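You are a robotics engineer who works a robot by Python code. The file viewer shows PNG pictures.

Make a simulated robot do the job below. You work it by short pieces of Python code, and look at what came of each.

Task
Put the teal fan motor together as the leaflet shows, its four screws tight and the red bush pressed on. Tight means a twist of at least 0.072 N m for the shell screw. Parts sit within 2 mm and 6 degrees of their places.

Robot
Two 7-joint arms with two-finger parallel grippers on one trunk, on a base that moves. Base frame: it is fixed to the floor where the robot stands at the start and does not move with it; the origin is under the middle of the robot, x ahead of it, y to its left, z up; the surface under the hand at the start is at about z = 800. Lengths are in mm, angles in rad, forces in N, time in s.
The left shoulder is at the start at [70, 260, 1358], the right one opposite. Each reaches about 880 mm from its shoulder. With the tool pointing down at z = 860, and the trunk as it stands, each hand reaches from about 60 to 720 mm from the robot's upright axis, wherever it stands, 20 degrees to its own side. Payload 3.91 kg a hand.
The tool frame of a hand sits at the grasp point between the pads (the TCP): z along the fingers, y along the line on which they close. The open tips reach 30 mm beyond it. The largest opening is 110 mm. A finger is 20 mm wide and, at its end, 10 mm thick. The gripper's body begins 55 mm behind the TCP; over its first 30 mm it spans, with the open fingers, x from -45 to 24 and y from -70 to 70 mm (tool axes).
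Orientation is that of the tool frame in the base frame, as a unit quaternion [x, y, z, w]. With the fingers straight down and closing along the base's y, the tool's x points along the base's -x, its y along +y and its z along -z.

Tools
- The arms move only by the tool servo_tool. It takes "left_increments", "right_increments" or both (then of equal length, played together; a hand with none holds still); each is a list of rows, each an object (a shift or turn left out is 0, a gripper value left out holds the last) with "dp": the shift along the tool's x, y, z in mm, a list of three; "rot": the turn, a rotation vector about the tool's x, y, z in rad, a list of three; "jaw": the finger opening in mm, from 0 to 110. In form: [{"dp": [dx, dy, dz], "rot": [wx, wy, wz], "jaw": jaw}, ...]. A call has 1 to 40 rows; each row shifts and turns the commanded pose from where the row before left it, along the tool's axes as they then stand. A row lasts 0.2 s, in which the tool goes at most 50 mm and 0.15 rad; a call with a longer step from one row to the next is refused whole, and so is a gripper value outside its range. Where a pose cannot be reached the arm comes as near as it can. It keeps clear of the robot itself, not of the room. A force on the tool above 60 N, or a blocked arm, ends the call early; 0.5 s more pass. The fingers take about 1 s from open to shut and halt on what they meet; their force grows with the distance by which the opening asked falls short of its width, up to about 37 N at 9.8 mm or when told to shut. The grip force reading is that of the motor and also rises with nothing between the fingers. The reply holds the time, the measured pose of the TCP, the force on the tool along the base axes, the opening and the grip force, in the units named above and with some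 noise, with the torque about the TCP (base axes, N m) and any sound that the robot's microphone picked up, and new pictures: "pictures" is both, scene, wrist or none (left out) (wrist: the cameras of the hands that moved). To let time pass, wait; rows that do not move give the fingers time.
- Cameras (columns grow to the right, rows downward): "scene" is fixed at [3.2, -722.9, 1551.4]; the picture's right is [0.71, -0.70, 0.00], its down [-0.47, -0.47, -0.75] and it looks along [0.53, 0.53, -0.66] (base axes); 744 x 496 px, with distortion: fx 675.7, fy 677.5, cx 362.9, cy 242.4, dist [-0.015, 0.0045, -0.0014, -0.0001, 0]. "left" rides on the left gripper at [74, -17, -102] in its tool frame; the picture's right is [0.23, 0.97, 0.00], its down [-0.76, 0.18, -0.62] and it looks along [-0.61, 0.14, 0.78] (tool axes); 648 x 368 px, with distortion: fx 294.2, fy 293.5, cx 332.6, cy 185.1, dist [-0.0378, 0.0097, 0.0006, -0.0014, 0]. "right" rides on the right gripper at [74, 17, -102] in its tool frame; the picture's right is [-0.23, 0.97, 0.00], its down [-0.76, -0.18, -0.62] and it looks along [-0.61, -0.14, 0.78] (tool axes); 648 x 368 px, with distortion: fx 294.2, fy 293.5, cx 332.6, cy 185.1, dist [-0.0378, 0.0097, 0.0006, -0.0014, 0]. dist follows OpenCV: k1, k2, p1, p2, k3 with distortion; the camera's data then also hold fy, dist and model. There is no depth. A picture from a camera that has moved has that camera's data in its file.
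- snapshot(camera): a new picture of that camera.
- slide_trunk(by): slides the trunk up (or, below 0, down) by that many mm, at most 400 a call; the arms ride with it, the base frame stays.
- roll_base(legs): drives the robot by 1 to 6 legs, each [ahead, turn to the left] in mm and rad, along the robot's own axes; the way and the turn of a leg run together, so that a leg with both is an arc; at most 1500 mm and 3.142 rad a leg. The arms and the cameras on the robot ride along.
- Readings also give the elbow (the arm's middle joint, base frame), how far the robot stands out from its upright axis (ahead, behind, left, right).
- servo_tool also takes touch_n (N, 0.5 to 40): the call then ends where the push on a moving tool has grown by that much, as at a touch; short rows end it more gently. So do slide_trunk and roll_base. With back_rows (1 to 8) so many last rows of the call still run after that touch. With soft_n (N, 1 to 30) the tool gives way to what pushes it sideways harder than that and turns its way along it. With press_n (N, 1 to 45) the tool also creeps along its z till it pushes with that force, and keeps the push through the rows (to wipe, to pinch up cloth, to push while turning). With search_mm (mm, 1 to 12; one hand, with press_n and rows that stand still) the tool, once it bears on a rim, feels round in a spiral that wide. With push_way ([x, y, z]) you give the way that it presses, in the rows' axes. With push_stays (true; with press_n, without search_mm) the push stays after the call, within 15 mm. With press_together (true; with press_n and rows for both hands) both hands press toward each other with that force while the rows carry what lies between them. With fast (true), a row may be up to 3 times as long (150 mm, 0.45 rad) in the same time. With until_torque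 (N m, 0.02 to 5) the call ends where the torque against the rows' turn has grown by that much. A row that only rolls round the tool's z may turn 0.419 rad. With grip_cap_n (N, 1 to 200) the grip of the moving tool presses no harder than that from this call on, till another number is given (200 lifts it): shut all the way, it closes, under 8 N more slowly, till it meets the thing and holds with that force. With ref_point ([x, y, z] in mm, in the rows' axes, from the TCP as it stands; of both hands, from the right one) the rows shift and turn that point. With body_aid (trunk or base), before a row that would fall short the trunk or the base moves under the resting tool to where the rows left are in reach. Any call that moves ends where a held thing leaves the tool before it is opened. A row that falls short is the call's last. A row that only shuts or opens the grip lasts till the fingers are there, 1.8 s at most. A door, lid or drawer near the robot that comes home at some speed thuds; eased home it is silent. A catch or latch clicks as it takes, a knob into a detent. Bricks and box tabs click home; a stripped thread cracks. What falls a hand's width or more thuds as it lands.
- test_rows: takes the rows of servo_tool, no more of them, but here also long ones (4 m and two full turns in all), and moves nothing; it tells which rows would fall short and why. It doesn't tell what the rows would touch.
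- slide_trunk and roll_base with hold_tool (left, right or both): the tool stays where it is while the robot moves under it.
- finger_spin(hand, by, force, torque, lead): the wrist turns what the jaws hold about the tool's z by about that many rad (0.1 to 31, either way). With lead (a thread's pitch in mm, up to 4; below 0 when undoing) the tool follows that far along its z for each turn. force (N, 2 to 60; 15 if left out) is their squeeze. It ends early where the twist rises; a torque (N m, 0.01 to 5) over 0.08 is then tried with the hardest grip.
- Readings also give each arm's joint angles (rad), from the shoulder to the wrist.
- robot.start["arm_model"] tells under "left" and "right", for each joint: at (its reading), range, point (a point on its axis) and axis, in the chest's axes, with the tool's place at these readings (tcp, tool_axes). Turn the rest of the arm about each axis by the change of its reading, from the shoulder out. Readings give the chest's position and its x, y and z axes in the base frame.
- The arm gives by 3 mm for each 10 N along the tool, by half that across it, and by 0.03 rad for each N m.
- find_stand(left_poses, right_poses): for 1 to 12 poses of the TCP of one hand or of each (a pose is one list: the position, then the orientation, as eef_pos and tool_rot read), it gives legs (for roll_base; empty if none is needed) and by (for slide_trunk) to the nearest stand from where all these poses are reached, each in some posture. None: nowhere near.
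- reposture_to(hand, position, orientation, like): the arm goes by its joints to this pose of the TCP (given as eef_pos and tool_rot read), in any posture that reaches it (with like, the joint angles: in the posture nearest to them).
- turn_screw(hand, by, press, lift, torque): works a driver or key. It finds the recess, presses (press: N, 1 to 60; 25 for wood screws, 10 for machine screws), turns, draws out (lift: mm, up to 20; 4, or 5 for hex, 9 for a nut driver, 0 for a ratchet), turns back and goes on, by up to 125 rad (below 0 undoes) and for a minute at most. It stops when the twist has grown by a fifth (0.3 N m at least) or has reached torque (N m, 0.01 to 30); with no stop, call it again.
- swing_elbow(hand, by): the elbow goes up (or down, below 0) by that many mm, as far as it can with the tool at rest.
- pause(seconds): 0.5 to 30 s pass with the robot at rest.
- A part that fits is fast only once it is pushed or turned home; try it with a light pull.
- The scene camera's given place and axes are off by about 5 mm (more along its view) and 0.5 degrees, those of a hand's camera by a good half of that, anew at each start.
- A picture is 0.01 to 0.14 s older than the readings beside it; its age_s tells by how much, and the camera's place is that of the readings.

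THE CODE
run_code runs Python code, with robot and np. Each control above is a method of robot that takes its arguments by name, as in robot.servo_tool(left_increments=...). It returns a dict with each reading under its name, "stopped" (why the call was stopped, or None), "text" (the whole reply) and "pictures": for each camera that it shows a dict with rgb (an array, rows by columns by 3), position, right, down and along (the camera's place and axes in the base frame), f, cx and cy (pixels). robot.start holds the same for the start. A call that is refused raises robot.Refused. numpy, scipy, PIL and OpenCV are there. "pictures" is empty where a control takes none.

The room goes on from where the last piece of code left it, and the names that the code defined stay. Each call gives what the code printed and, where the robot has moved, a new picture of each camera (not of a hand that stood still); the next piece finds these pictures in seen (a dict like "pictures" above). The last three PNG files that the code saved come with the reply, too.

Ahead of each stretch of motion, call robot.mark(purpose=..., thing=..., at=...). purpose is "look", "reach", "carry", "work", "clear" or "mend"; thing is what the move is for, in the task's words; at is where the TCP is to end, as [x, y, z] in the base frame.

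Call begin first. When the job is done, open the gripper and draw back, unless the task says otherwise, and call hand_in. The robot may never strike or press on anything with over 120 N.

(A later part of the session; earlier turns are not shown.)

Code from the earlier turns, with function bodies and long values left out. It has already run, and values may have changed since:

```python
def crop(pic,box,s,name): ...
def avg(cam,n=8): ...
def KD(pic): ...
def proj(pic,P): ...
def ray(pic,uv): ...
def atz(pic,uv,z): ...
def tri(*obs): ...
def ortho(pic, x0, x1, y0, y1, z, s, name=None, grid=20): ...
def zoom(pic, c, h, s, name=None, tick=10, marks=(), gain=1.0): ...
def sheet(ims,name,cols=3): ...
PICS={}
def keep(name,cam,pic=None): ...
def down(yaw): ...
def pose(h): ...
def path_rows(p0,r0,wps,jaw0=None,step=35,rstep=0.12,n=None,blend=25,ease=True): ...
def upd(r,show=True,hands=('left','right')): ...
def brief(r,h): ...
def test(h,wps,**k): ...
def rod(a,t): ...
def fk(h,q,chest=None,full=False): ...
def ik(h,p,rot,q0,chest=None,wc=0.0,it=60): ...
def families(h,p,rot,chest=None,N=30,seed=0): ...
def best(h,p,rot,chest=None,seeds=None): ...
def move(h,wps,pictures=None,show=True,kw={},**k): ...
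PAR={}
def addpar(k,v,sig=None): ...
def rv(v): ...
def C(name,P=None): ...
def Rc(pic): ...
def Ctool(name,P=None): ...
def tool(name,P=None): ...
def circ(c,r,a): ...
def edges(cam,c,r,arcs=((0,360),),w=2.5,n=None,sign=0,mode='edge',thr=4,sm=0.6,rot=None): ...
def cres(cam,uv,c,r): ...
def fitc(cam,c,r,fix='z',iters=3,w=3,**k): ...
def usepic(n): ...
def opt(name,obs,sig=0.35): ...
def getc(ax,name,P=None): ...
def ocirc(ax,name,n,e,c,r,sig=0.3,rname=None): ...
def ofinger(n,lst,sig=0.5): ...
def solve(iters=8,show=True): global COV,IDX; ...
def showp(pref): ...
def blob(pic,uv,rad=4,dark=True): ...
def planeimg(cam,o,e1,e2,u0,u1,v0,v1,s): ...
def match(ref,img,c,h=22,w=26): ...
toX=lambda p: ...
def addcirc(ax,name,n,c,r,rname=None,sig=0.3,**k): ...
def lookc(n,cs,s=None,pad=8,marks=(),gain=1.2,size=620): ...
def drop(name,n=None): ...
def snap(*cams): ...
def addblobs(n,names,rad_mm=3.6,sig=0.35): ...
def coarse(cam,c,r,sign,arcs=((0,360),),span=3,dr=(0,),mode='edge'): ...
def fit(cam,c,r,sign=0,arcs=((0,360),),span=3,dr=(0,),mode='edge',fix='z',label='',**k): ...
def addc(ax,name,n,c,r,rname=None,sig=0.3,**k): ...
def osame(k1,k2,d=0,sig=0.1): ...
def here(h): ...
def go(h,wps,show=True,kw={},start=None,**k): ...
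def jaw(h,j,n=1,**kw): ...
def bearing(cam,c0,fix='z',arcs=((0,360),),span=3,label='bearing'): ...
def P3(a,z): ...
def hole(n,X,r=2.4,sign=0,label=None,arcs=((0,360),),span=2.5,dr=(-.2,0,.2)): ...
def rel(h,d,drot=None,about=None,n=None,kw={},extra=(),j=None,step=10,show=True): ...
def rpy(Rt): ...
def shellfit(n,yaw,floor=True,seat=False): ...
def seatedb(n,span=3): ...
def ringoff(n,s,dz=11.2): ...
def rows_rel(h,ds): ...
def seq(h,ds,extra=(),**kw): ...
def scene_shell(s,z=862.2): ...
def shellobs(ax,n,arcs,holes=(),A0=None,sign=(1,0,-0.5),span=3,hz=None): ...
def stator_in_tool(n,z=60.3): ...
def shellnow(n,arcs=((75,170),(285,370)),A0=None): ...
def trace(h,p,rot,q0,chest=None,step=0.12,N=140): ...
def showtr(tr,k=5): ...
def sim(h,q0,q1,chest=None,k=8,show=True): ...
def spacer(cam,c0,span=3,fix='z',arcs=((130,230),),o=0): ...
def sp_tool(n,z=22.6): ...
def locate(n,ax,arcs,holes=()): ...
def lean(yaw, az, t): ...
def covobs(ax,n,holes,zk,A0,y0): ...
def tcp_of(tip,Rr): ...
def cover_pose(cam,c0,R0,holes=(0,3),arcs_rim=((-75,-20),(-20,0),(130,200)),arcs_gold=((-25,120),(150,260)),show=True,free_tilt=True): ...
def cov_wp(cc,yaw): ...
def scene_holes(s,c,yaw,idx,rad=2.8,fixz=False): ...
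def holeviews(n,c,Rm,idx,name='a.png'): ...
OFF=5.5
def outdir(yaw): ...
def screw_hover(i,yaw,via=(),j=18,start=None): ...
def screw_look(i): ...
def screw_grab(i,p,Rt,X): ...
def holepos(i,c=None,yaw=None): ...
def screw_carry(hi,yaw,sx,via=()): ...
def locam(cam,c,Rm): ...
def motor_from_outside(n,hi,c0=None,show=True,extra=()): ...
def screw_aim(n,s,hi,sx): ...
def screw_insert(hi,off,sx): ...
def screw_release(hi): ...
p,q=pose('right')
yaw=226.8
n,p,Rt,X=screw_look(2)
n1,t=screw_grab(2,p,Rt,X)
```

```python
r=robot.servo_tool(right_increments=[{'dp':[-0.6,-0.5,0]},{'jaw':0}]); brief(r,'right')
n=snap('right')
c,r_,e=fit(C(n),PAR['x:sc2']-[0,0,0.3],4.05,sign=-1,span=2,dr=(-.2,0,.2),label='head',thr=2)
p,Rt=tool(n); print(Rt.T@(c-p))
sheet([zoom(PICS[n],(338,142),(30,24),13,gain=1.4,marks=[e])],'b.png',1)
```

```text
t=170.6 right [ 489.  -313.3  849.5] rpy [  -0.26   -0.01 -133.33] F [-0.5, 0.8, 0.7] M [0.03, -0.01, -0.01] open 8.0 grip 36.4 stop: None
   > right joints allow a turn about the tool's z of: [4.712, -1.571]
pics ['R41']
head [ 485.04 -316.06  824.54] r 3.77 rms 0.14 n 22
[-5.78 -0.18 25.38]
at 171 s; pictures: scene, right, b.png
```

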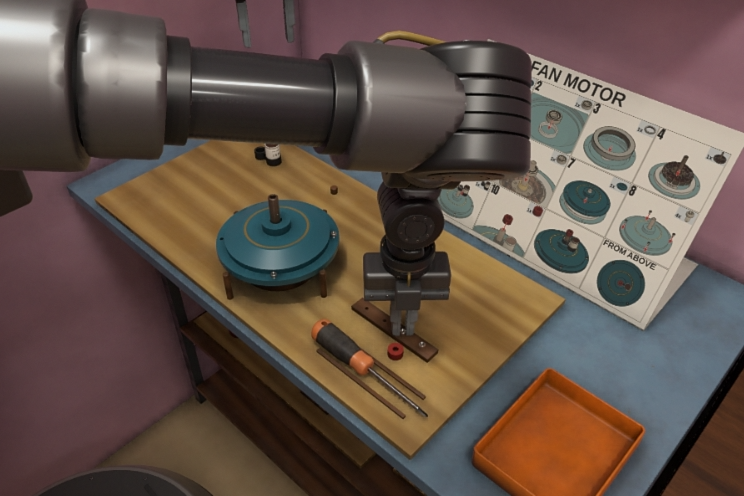

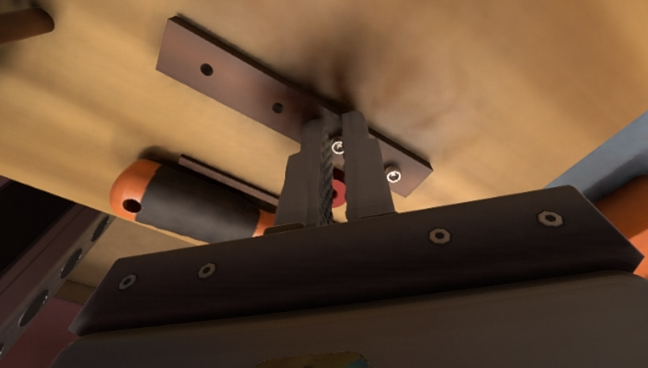

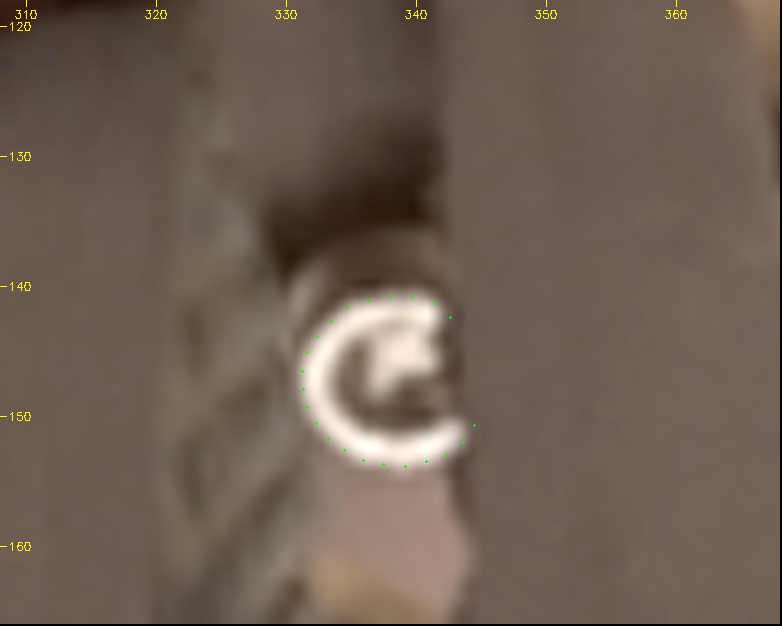

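```python
sx=-5.9
screw_carry(0,226.8,sx,via=[(np.array([545,-150,928.]),down(226.8)),(np.array([540,-60,928.]),down(226.8))])
n,s=snap('right','scene'); off,Rt=screw_aim(n,None,0,sx)
```

```text
13 every row is in reach
t=174.3 right [522.5 -11.1 909. ] rpy [   0.11   -0.05 -132.82] F [0.8, -0.1, 0.1] M [0.03, 0.02, -0.01] open 8.0 grip 37.1 stop: None
   > right joints allow a turn about the tool's z of: [4.363, -2.269]
   cam-tool [522.77  -9.6  910.29] rpy [   0.18   -0.06 -132.77] err [ 0.12  1.2  -0.21]
pics ['R42', 'S39']
motor in R42 [460.98 -77.41 867.82] res [(35, -0.0, 0.17), (20, -0.16, 0.31), (11, 0.07, 0.08), (30, 0.1, 0.14)]
hole in tool [-5.74  1.15 42.48] tilt [   0.18   -0.06 -132.77] screw tip - hole (base) [-0.96  0.67  3.47]
at 174 s; pictures: scene, right, a.png
```

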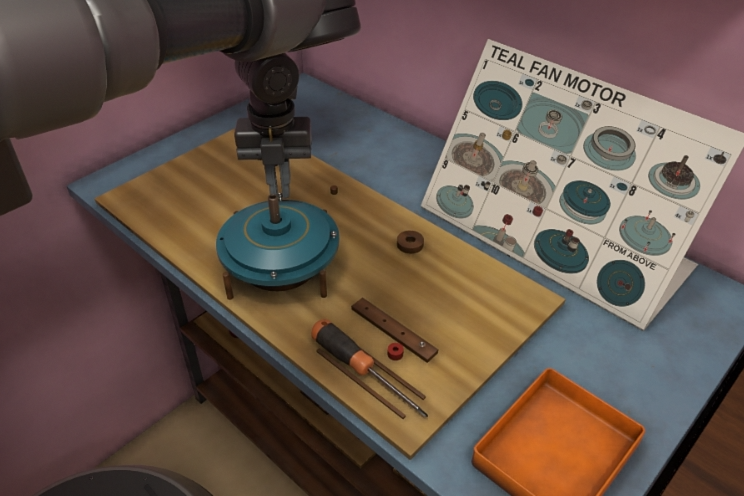

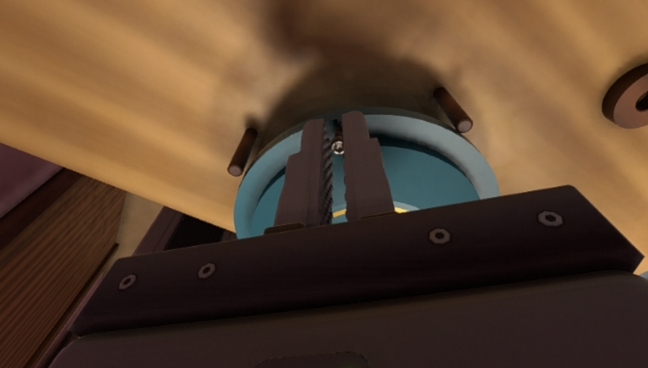

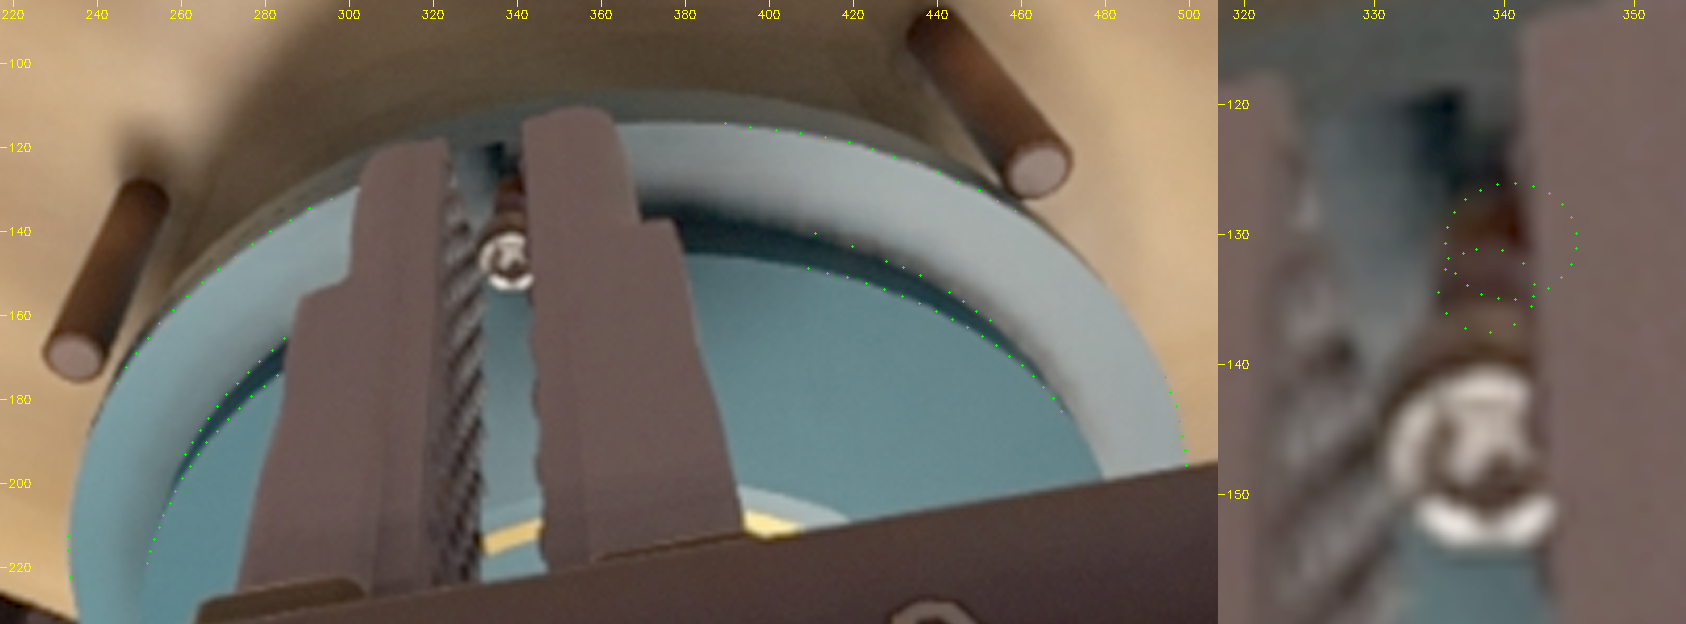

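```python
rel('right',(-off[0],-off[1],-(off[2]-2.0)),n=2)
n,s=snap('right','scene'); off,Rt=screw_aim(n,None,0,sx)
```

```text
t=174.9 right [522.7 -11.3 909.7] rpy [   0.11   -0.05 -132.82] F [-0.3, 0.0, -0.8] M [-0.01, 0.02, -0.04] open 8.0 grip 36.8 stop: None
   > right joints allow a turn about the tool's z of: [4.363, -2.269]
   moved [ 0.2 -0.2  0.7]
pics ['R43', 'S40']
motor in R43 [459.49 -76.43 866.31] res [(37, -0.0, 0.27), (21, -0.21, 0.26), (11, 0.02, 0.11), (30, 0.18, 0.14)]
hole in tool [-5.81  0.1  42.45] tilt [   0.14   -0.02 -132.85] screw tip - hole (base) [-0.14  0.01  3.45]
at 175 s; pictures: scene, a.png
```

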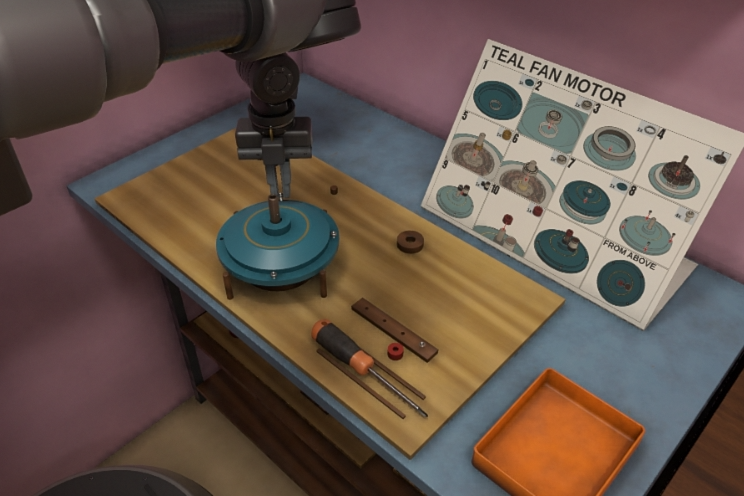

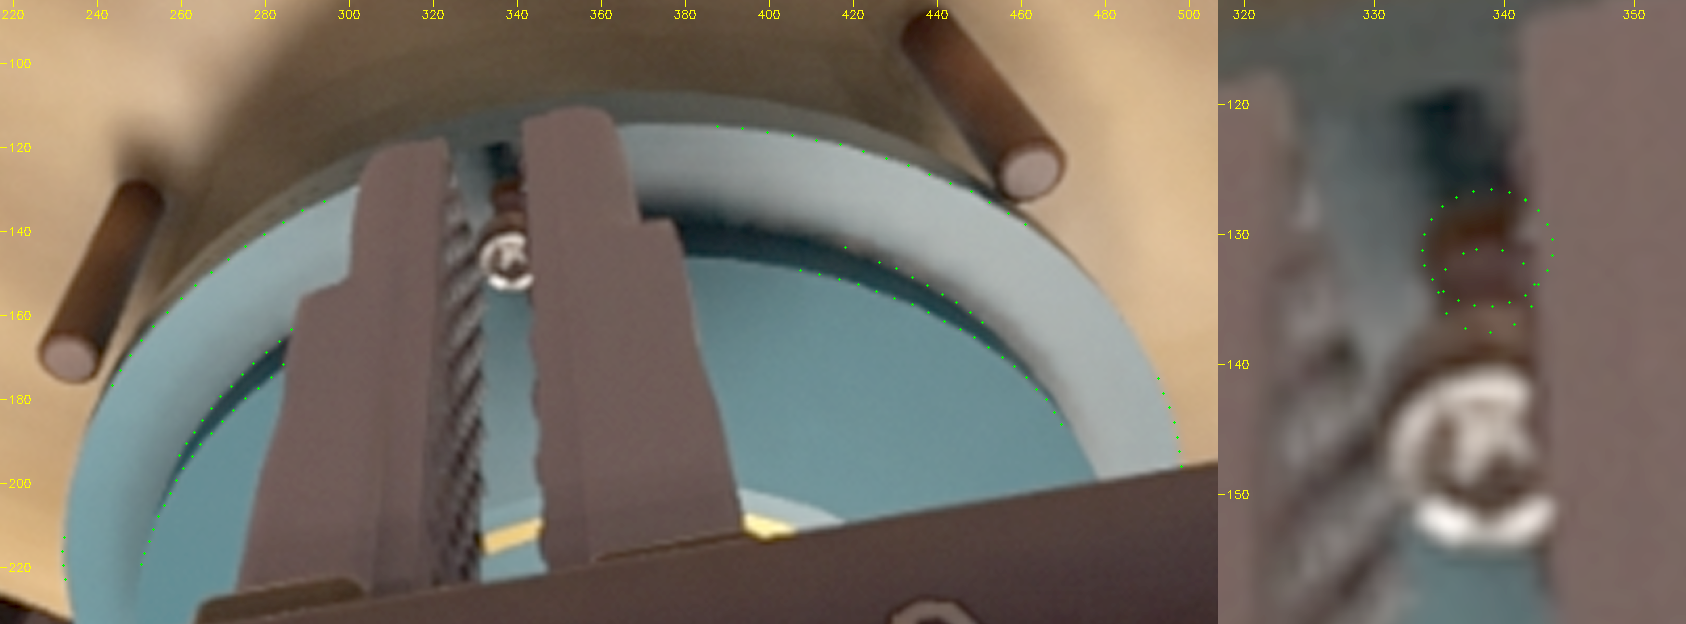

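```python
sx=-5.6; off=off+0.3*outdir(226.8)
n,s,off,Rt=screw_insert(0,off,sx)
```

```text
t=177.2 right [523.  -11.9 899.4] rpy [   0.06   -0.15 -132.82] F [-1.1, -0.1, -0.3] M [0.05, 0.01, 0.01] open 8.0 grip 37.4 stop: stopped in row 9 (right hand): the force on the tool changed by as much as was asked; the commanded pose now lies on the row's line, as far along as the tool got
   > right joints allow a turn about the tool's z of: [4.363, -2.269]
   > stopped in row 9 (right hand): the force on the tool changed by as much as was asked; the commanded pose now lies on the row's line, as far along as the tool got
   moved [  0.3  -0.6 -10.3]
pics ['R44', 'S41']
motor in R44 [461.52 -77.21 866.65] res [(36, -0.01, 0.18), (23, -0.2, 0.22), (8, 0.07, 0.4), (30, 0.13, 0.15)]
hole in tool [-6.29  0.14 32.29] tilt [   0.17   -0.02 -132.85] screw tip - hole (base) [ 0.38  0.59 -6.71]
at 177 s; pictures: scene, right, a.png, b.png
```

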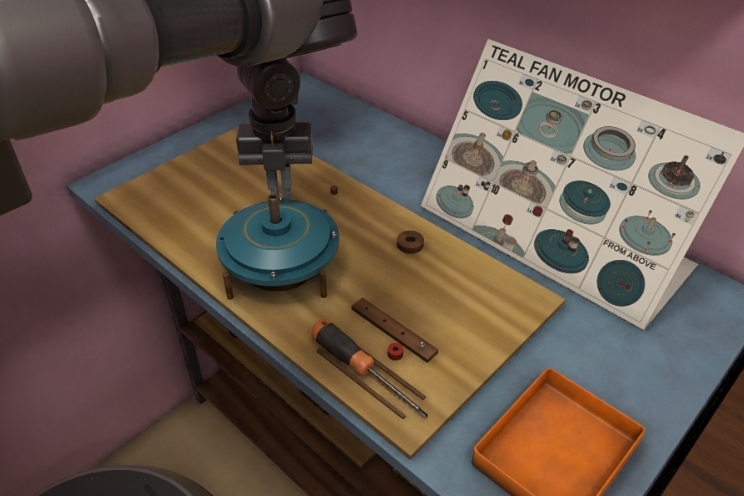

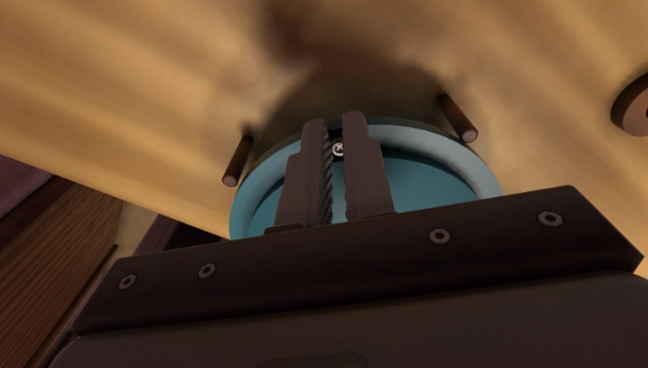

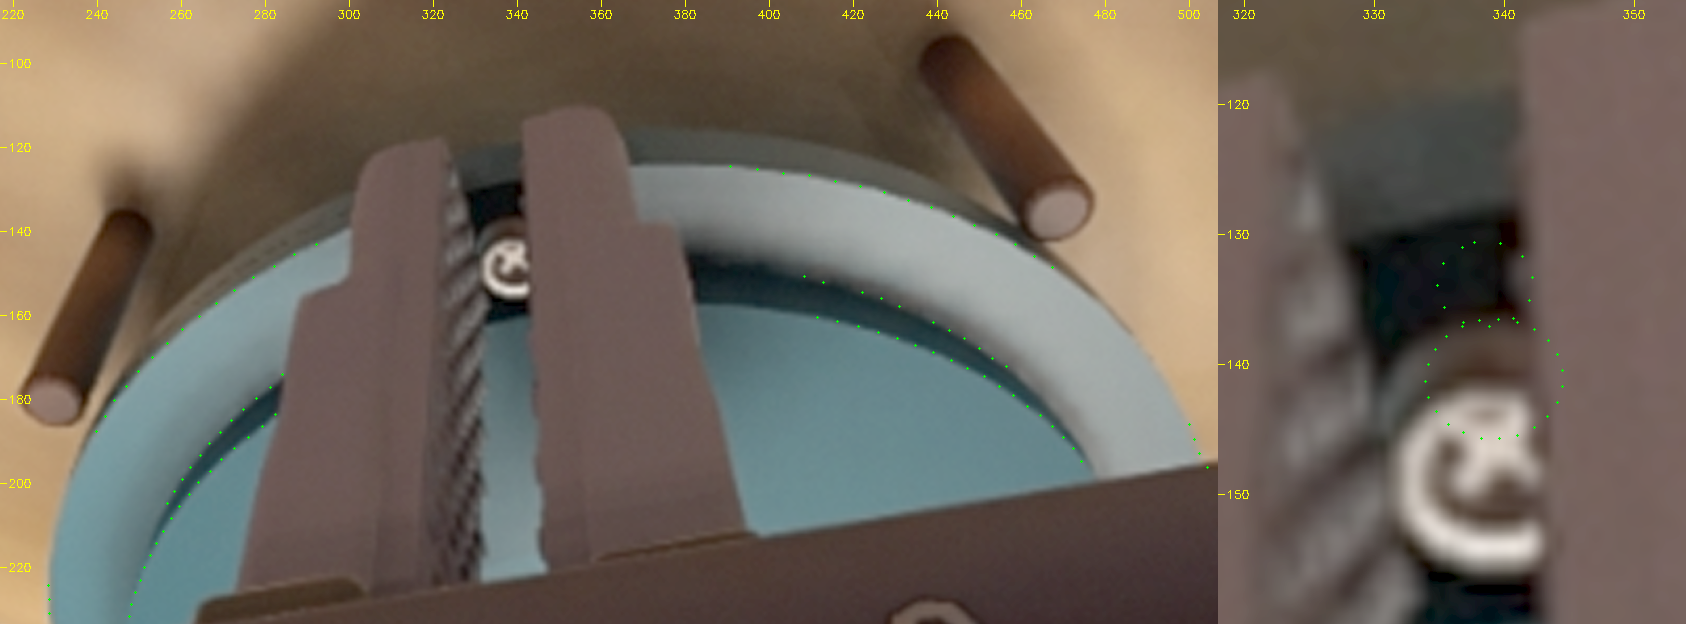

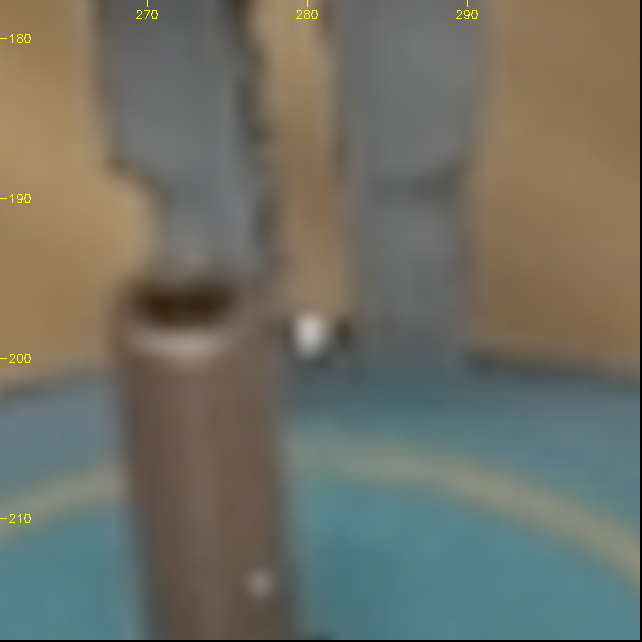

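```python
screw_release(0)
X=PAR['x:sc3']; print(X)
p,q=pose('right')
for yaw in (305,316.8):
    T=P3(X+OFF*outdir(yaw),864)
    r=test('right',[(p+[0,0,24],q,18),(np.array([538,-70,928.]),down(235),18),(np.array([535,-170,925.]),down(262),18),(T+[0,0,14],down(yaw),18),(T,down(yaw),18)])
```

```text
t=178.2 right [523.2 -11.9 899.2] rpy [   0.06   -0.15 -132.82] F [0.4, -0.6, 0.5] M [0.0, 0.01, 0.0] open 15.8 grip 0.1 stop: None
   > right joints allow a turn about the tool's z of: [4.363, -2.269]
pics ['R45']
motor in R45 [461.47 -77.15 866.54] res [(32, 0.0, 0.22), (20, -0.45, 0.39), (7, 0.08, 0.12), (30, 0.1, 0.13), (3, 0.41, 0.19)]
[ 487.67 -351.71  824.9 ]
15 every row is in reach
17 every row is in reach
at 178 s; pictures: scene, right, b.png
```

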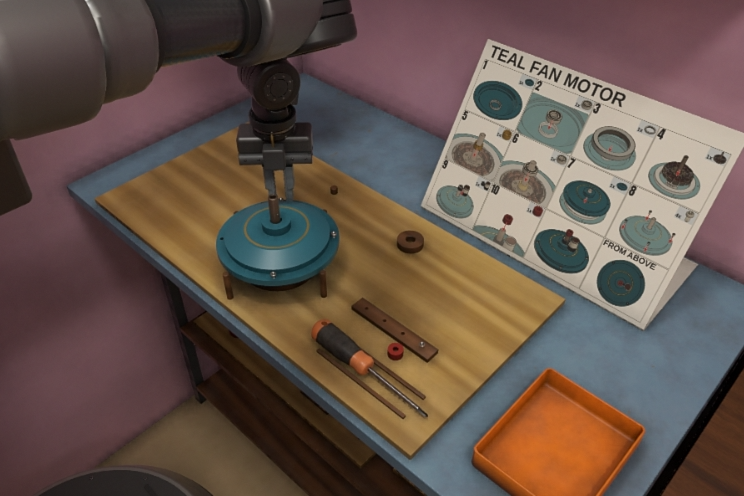

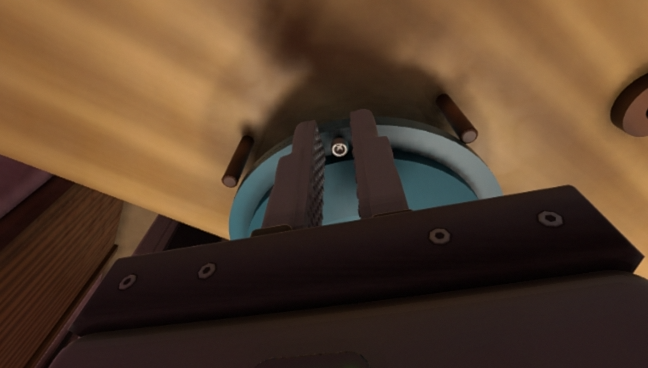

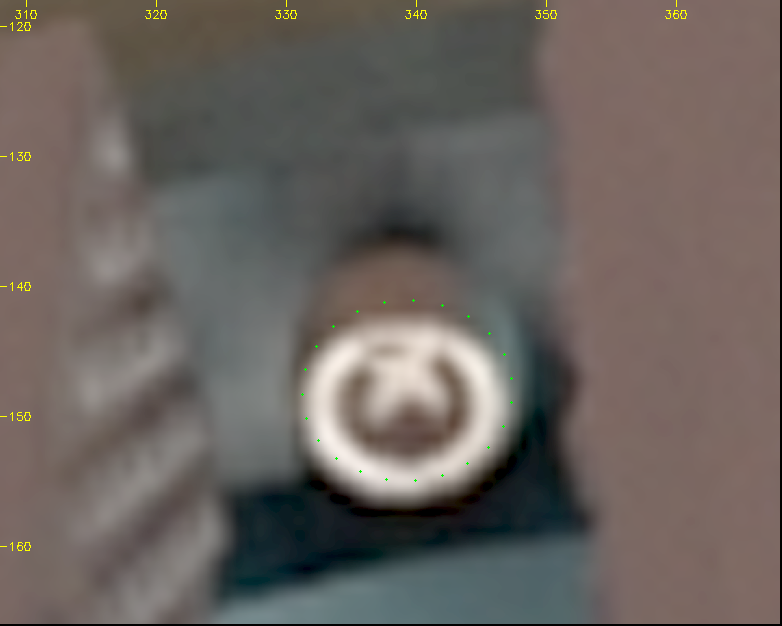

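```python
p,q=pose('right'); yaw=303
screw_hover(3,yaw,via=[(p+[0,0,24],q,18),(np.array([538,-70,928.]),down(238),18),(np.array([530,-170,925.]),down(264),18)])
n,p,Rt,X=screw_look(3)
```

```text
15 every row is in reach
t=181.6 right [ 482.3 -346.9  860.6] rpy [ -0.06   0.36 -57.39] F [0.6, -0.7, 0.7] M [-0.01, -0.01, -0.03] open 18.2 grip 0.1 stop: None
   > right joints allow a turn about the tool's z of: [6.109, -0.175]
   cam-tool [ 482.91 -345.44  861.84] rpy [ -0.08   0.28 -57.49] err [-1.76  1.66 -2.16]
pics ['R46']
head 3 [ 487.72 -350.27  824.6 ] r 3.83 rms 0.07 n 28
tool [ 482.88 -346.59  861.88] [ -0.1    0.27 -57.48] screw [ 487.68 -351.53  824.95] in tool [-6.92  1.46 36.89]
at 182 s; pictures: scene, right, a.png
```

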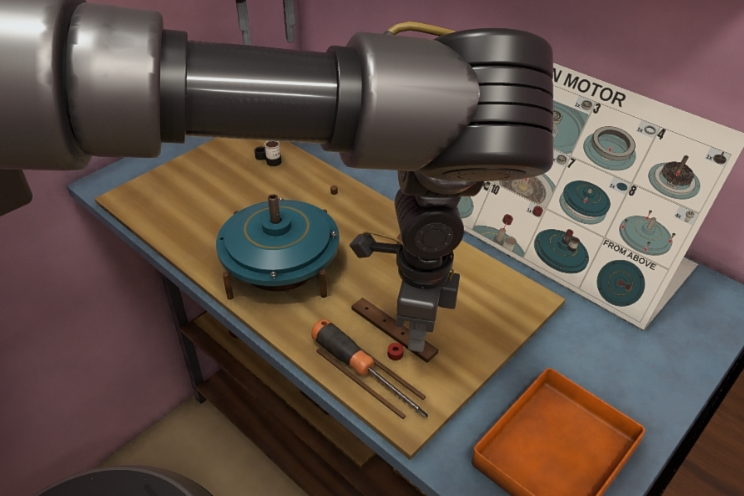

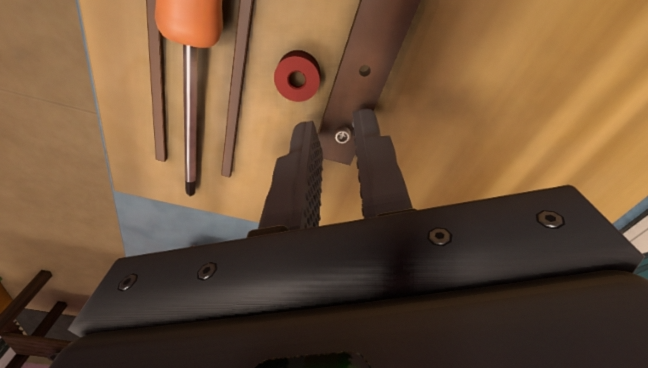

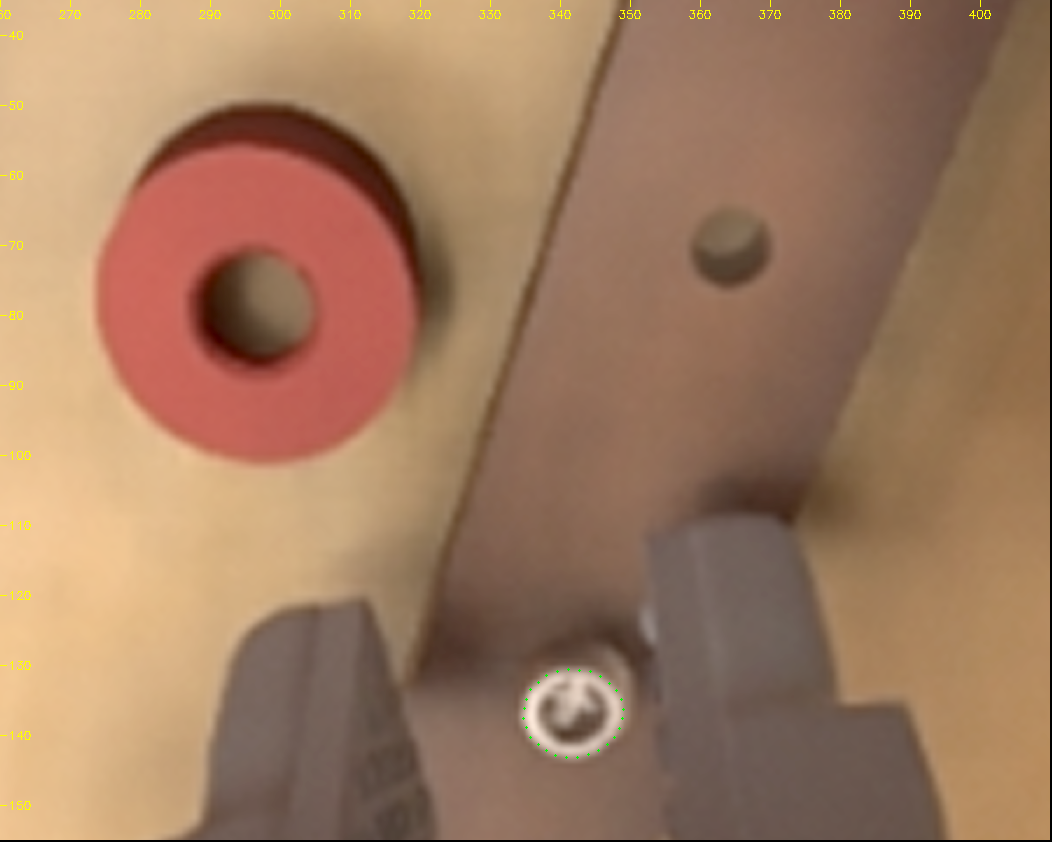

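```python
n1,t=screw_grab(3,p,Rt,X)
sheet([zoom(PICS[n1],(338,142),(30,24),13,gain=1.4,marks=[proj(C(n1),circ(PAR['x:sc3'],4.1,np.linspace(0,6.28,24)))])],'b.png',1)
```

```text
t=182.9 right [ 487.1 -347.7  851.3] rpy [ -0.01   0.26 -56.97] F [0.1, 0.3, 0.5] M [0.04, 0.03, 0.0] open 16.3 grip 0.0 stop: None
   > right joints allow a turn about the tool's z of: [6.109, -0.175]
pics ['R47']
screw in tool [-5.25 -1.45 25.23]
at 183 s; pictures: scene, right, b.png
```

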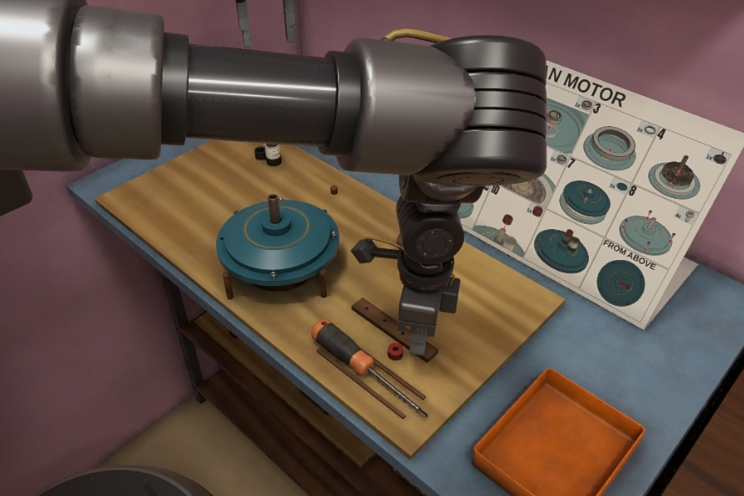

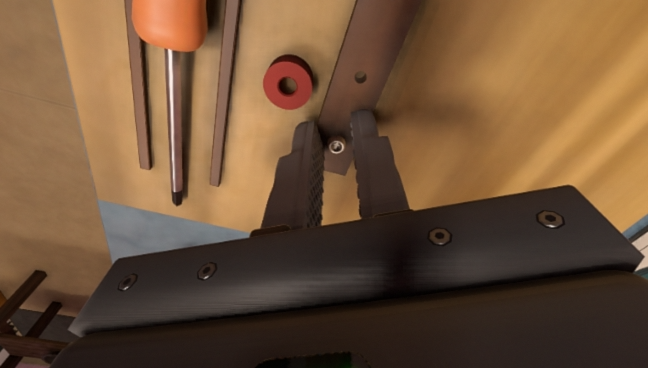

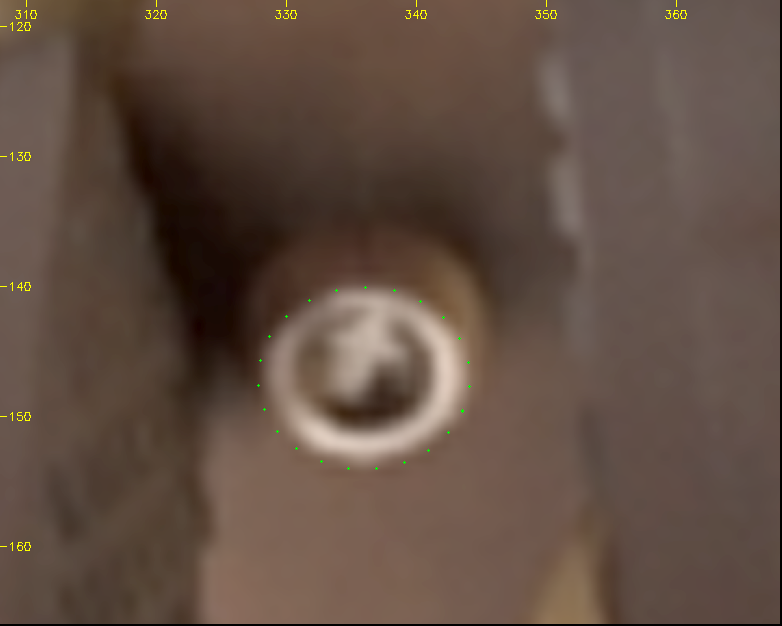

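```python
r=robot.servo_tool(right_increments=[{'dp':[0,-1.1,0.3]},{'jaw':0}]); brief(r,'right')
n=snap('right')
c,r_,e=fit(C(n),PAR['x:sc3']-[0,0,0.3],4.05,sign=-1,span=2,dr=(-.2,0,.2),label='head',thr=2)
p,Rt=tool(n); print(Rt.T@(c-p))
sheet([zoom(PICS[n],(338,142),(30,24),13,gain=1.4,marks=[e])],'b.png',1)
yaw=316.8; T=holepos(3)+5.4*outdir(yaw); T[2]=910.5; p,q=pose('right')
r=test('right',[(p+[0,0,22],q),(p+[0,0,70]+0.12*(T-p)*[1,1,0],q),(np.array([392,-150,930.]),down(312)),(np.array([384,-60,928.]),down(yaw)),(T+[0,0,13],down(yaw)),(T,down(yaw))])
```

```text
t=183.7 right [ 485.1 -348.2  849.5] rpy [ -0.01   0.26 -56.97] F [-0.2, -0.4, 0.4] M [0.0, -0.02, -0.04] open 7.9 grip 37.0 stop: None
   > right joints allow a turn about the tool's z of: [6.109, -0.175]
pics ['R48']
head [ 488.42 -352.08  824.69] r 3.10 rms 0.25 n 18
[-6.32 -0.3  25.01]
14 every row is in reach
at 184 s; pictures: scene, right, b.png
```

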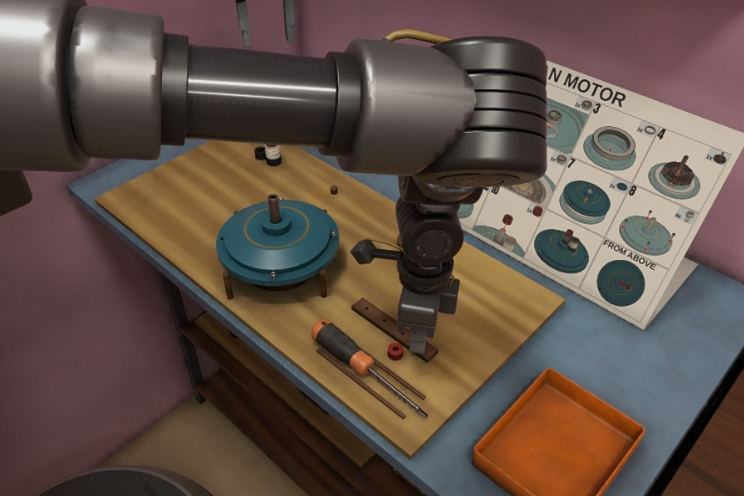

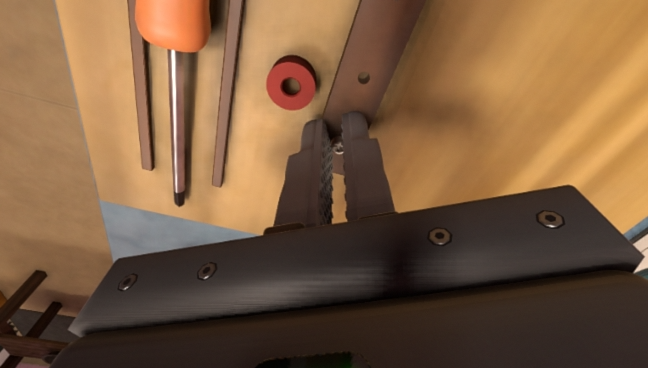

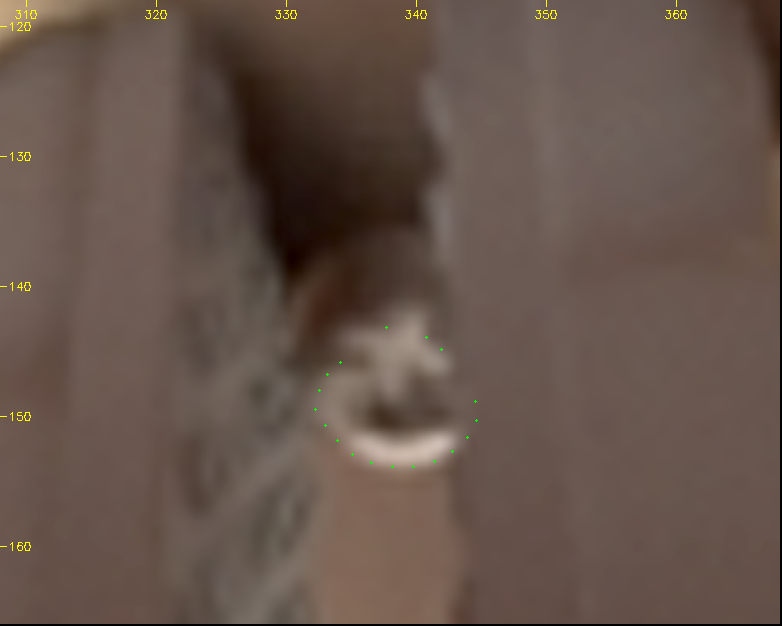

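```python
sx=-5.6
screw_carry(3,316.8,sx,via=[(np.array([400,-150,932.]),down(312)),(np.array([386,-60,928.]),down(316.8))])
n,s=snap('right','scene'); off,Rt=screw_aim(n,s,3,sx)
```

```text
14 every row is in reach
t=187.8 right [392.9 -14.  911.9] rpy [ -0.02  -0.26 -43.18] F [0.1, 0.6, 0.4] M [0.03, 0.01, -0.03] open 7.9 grip 37.5 stop: None
   > right joints allow a turn about the tool's z of: [5.236, -0.873]
   cam-tool [395.55 -13.25 913.08] rpy [ -0.07  -0.3  -43.27] err [2.52 1.9  2.58]
pics ['R49', 'S42']
motor in R49 [461.32 -78.33 867.39] res [(38, -0.11, 0.23), (13, -0.11, 0.13), (12, 0.02, 0.11), (29, 0.19, 0.18), (9, -0.2, 0.11)]
hole in tool [-6.29 -2.4  45.73] tilt [ -0.07  -0.3  -43.27] screw tip - hole (base) [1.12 2.25 6.72]
at 188 s; pictures: scene, right, a.png, b.png
```

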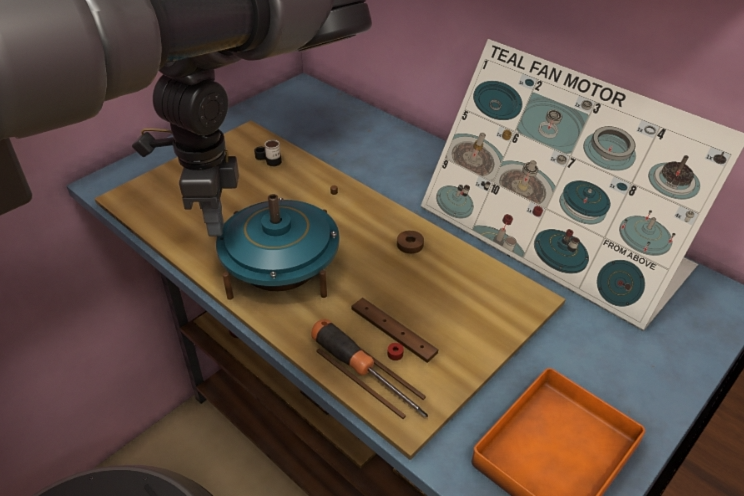

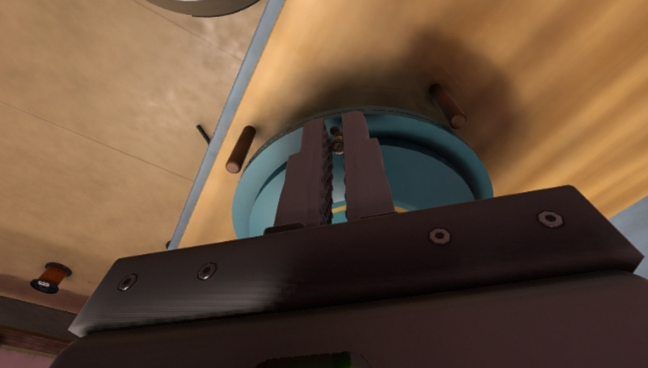

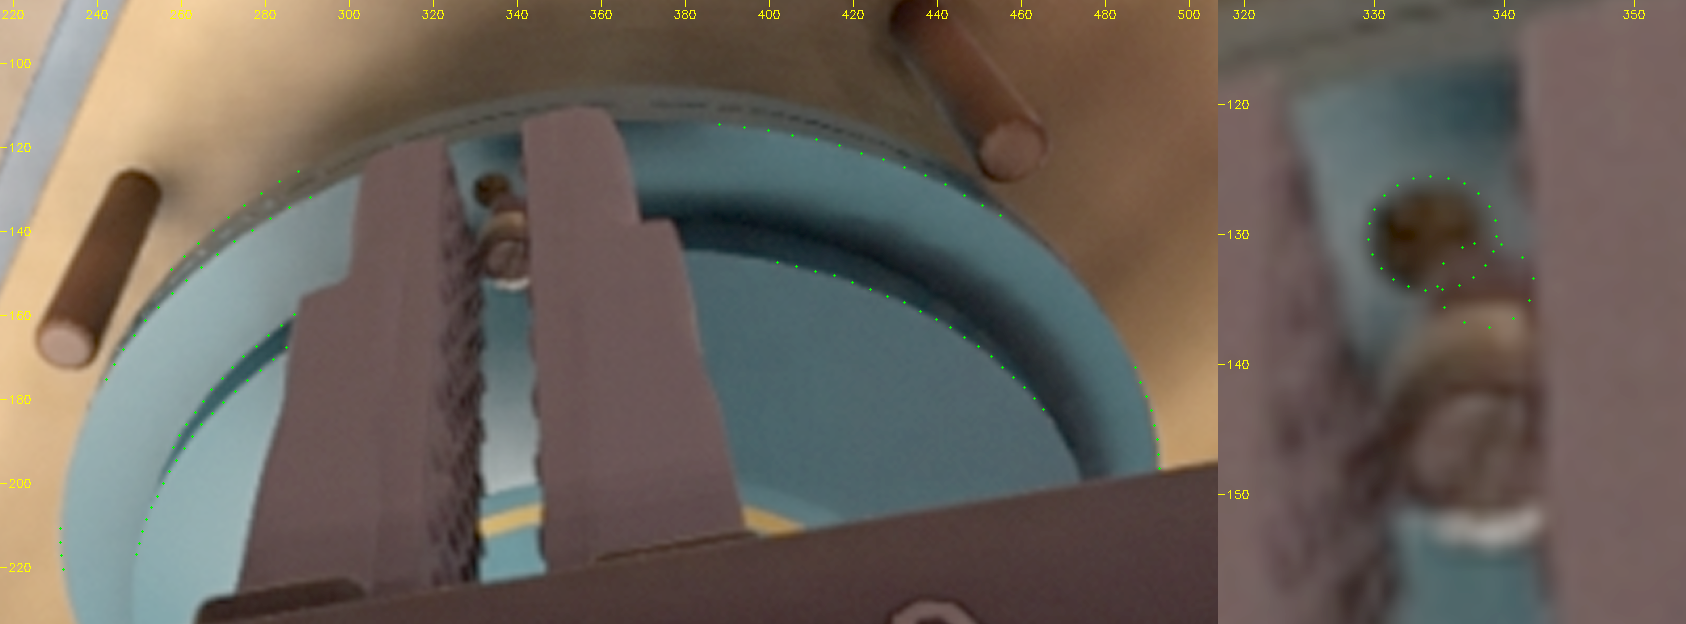

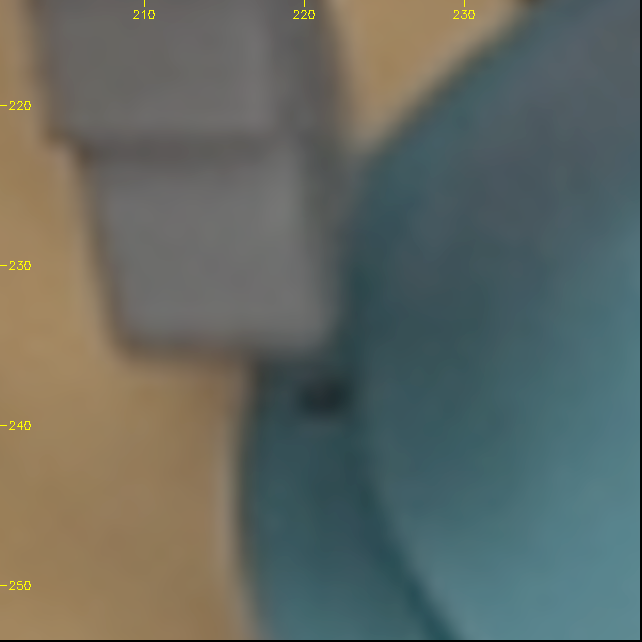

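```python
bias=Rt@np.array([0.15,0.25,0])
off=off+bias
rel('right',(-off[0],-off[1],-(off[2]-2.4)),n=2)
n,s=snap('right','scene'); off,Rt=screw_aim(n,None,3,sx); print(off+bias)
```

```text
t=188.5 right [392.2 -16.8 907.4] rpy [ -0.13  -0.3  -43.18] F [-0.4, 0.0, 1.0] M [0.02, 0.02, 0.02] open 7.9 grip 37.1 stop: None
   > right joints allow a turn about the tool's z of: [5.236, -0.873]
   moved [-0.7 -2.8 -4.5]
pics ['R50', 'S43']
motor in R50 [459.67 -77.63 867.31] res [(36, -0.1, 0.25), (12, -0.15, 0.22), (10, 0.09, 0.08), (30, 0.1, 0.15), (8, -0.2, 0.11)]
hole in tool [-6.11  0.02 40.39] tilt [ -0.01  -0.23 -43.21] screw tip - hole (base) [-0.39  0.33  1.38]
[-0.33  0.62  1.38]
at 189 s; pictures: scene, right, a.png
```

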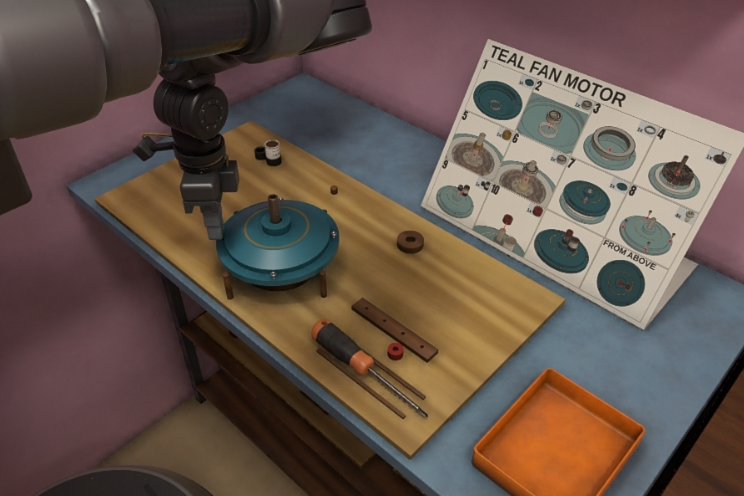

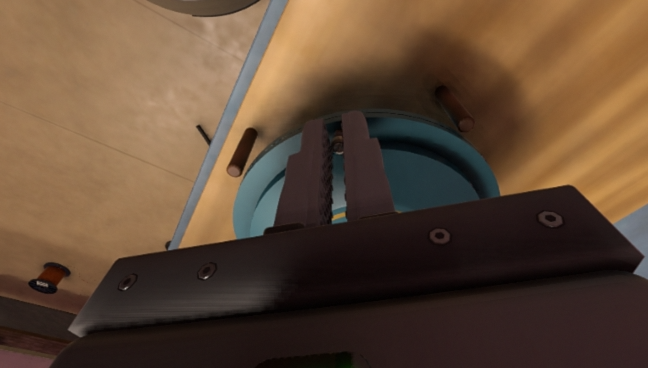

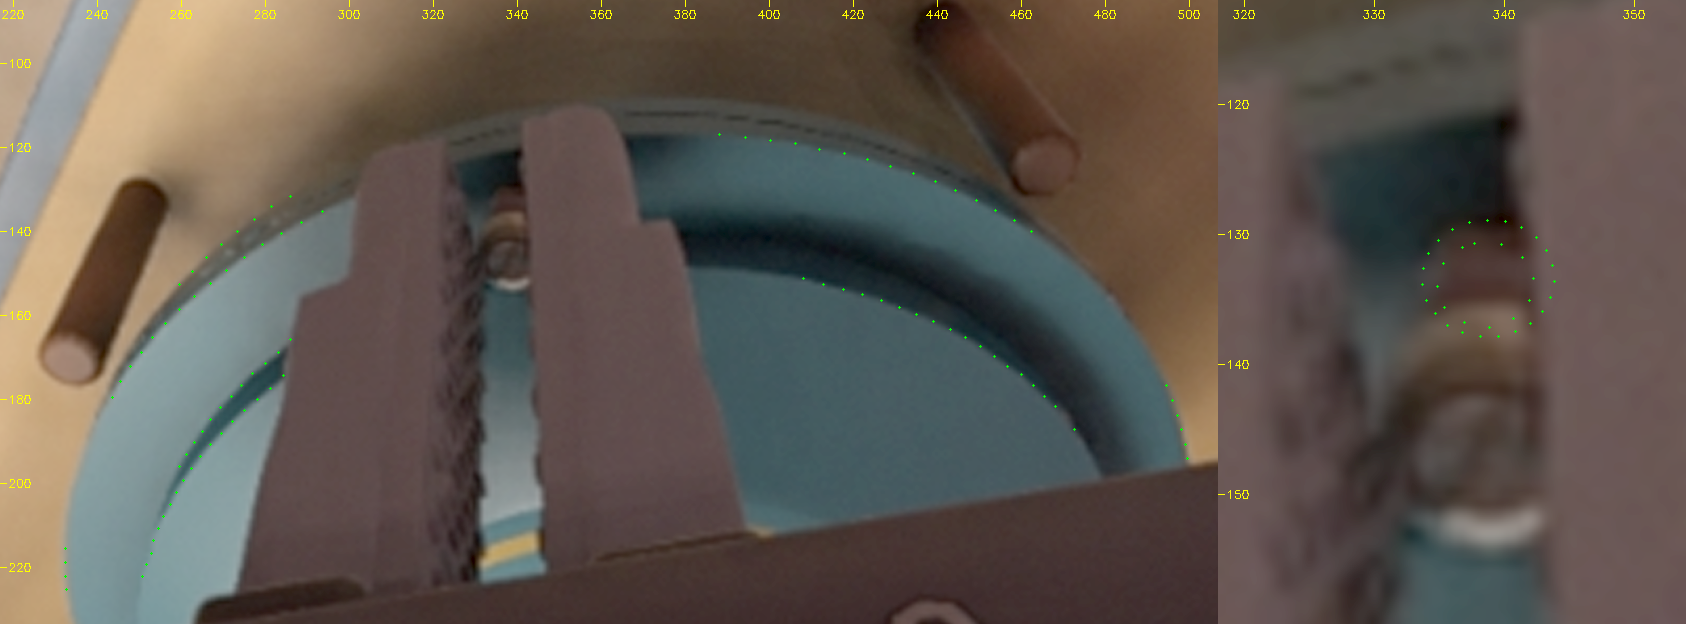

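```python
n,s,off,Rt=screw_insert(3,off+bias,sx)
```

```text
t=190.4 right [392.2 -15.7 899. ] rpy [ -0.02  -0.26 -43.18] F [-0.6, -0.3, 0.7] M [0.07, -0.01, -0.01] open 7.9 grip 37.3 stop: stopped in row 7 (right hand): the force on the tool changed by as much as was asked; the commanded pose now lies on the row's line, as far along as the tool got
   > right joints allow a turn about the tool's z of: [5.236, -0.873]
   > stopped in row 7 (right hand): the force on the tool changed by as much as was asked; the commanded pose now lies on the row's line, as far along as the tool got
   moved [ 0.   1.1 -8.4]
pics ['R51', 'S44']
motor in R51 [460.34 -77.58 867.23] res [(37, -0.1, 0.24), (12, -0.1, 0.12), (8, 0.11, 0.22), (29, 0.1, 0.15), (10, -0.05, 0.13)]
hole in tool [-5.21  0.09 32.51] tilt [ -0.12  -0.39 -43.2 ] screw tip - hole (base) [ 0.24 -0.37 -6.48]
at 190 s; pictures: scene, right, a.png, b.png
```

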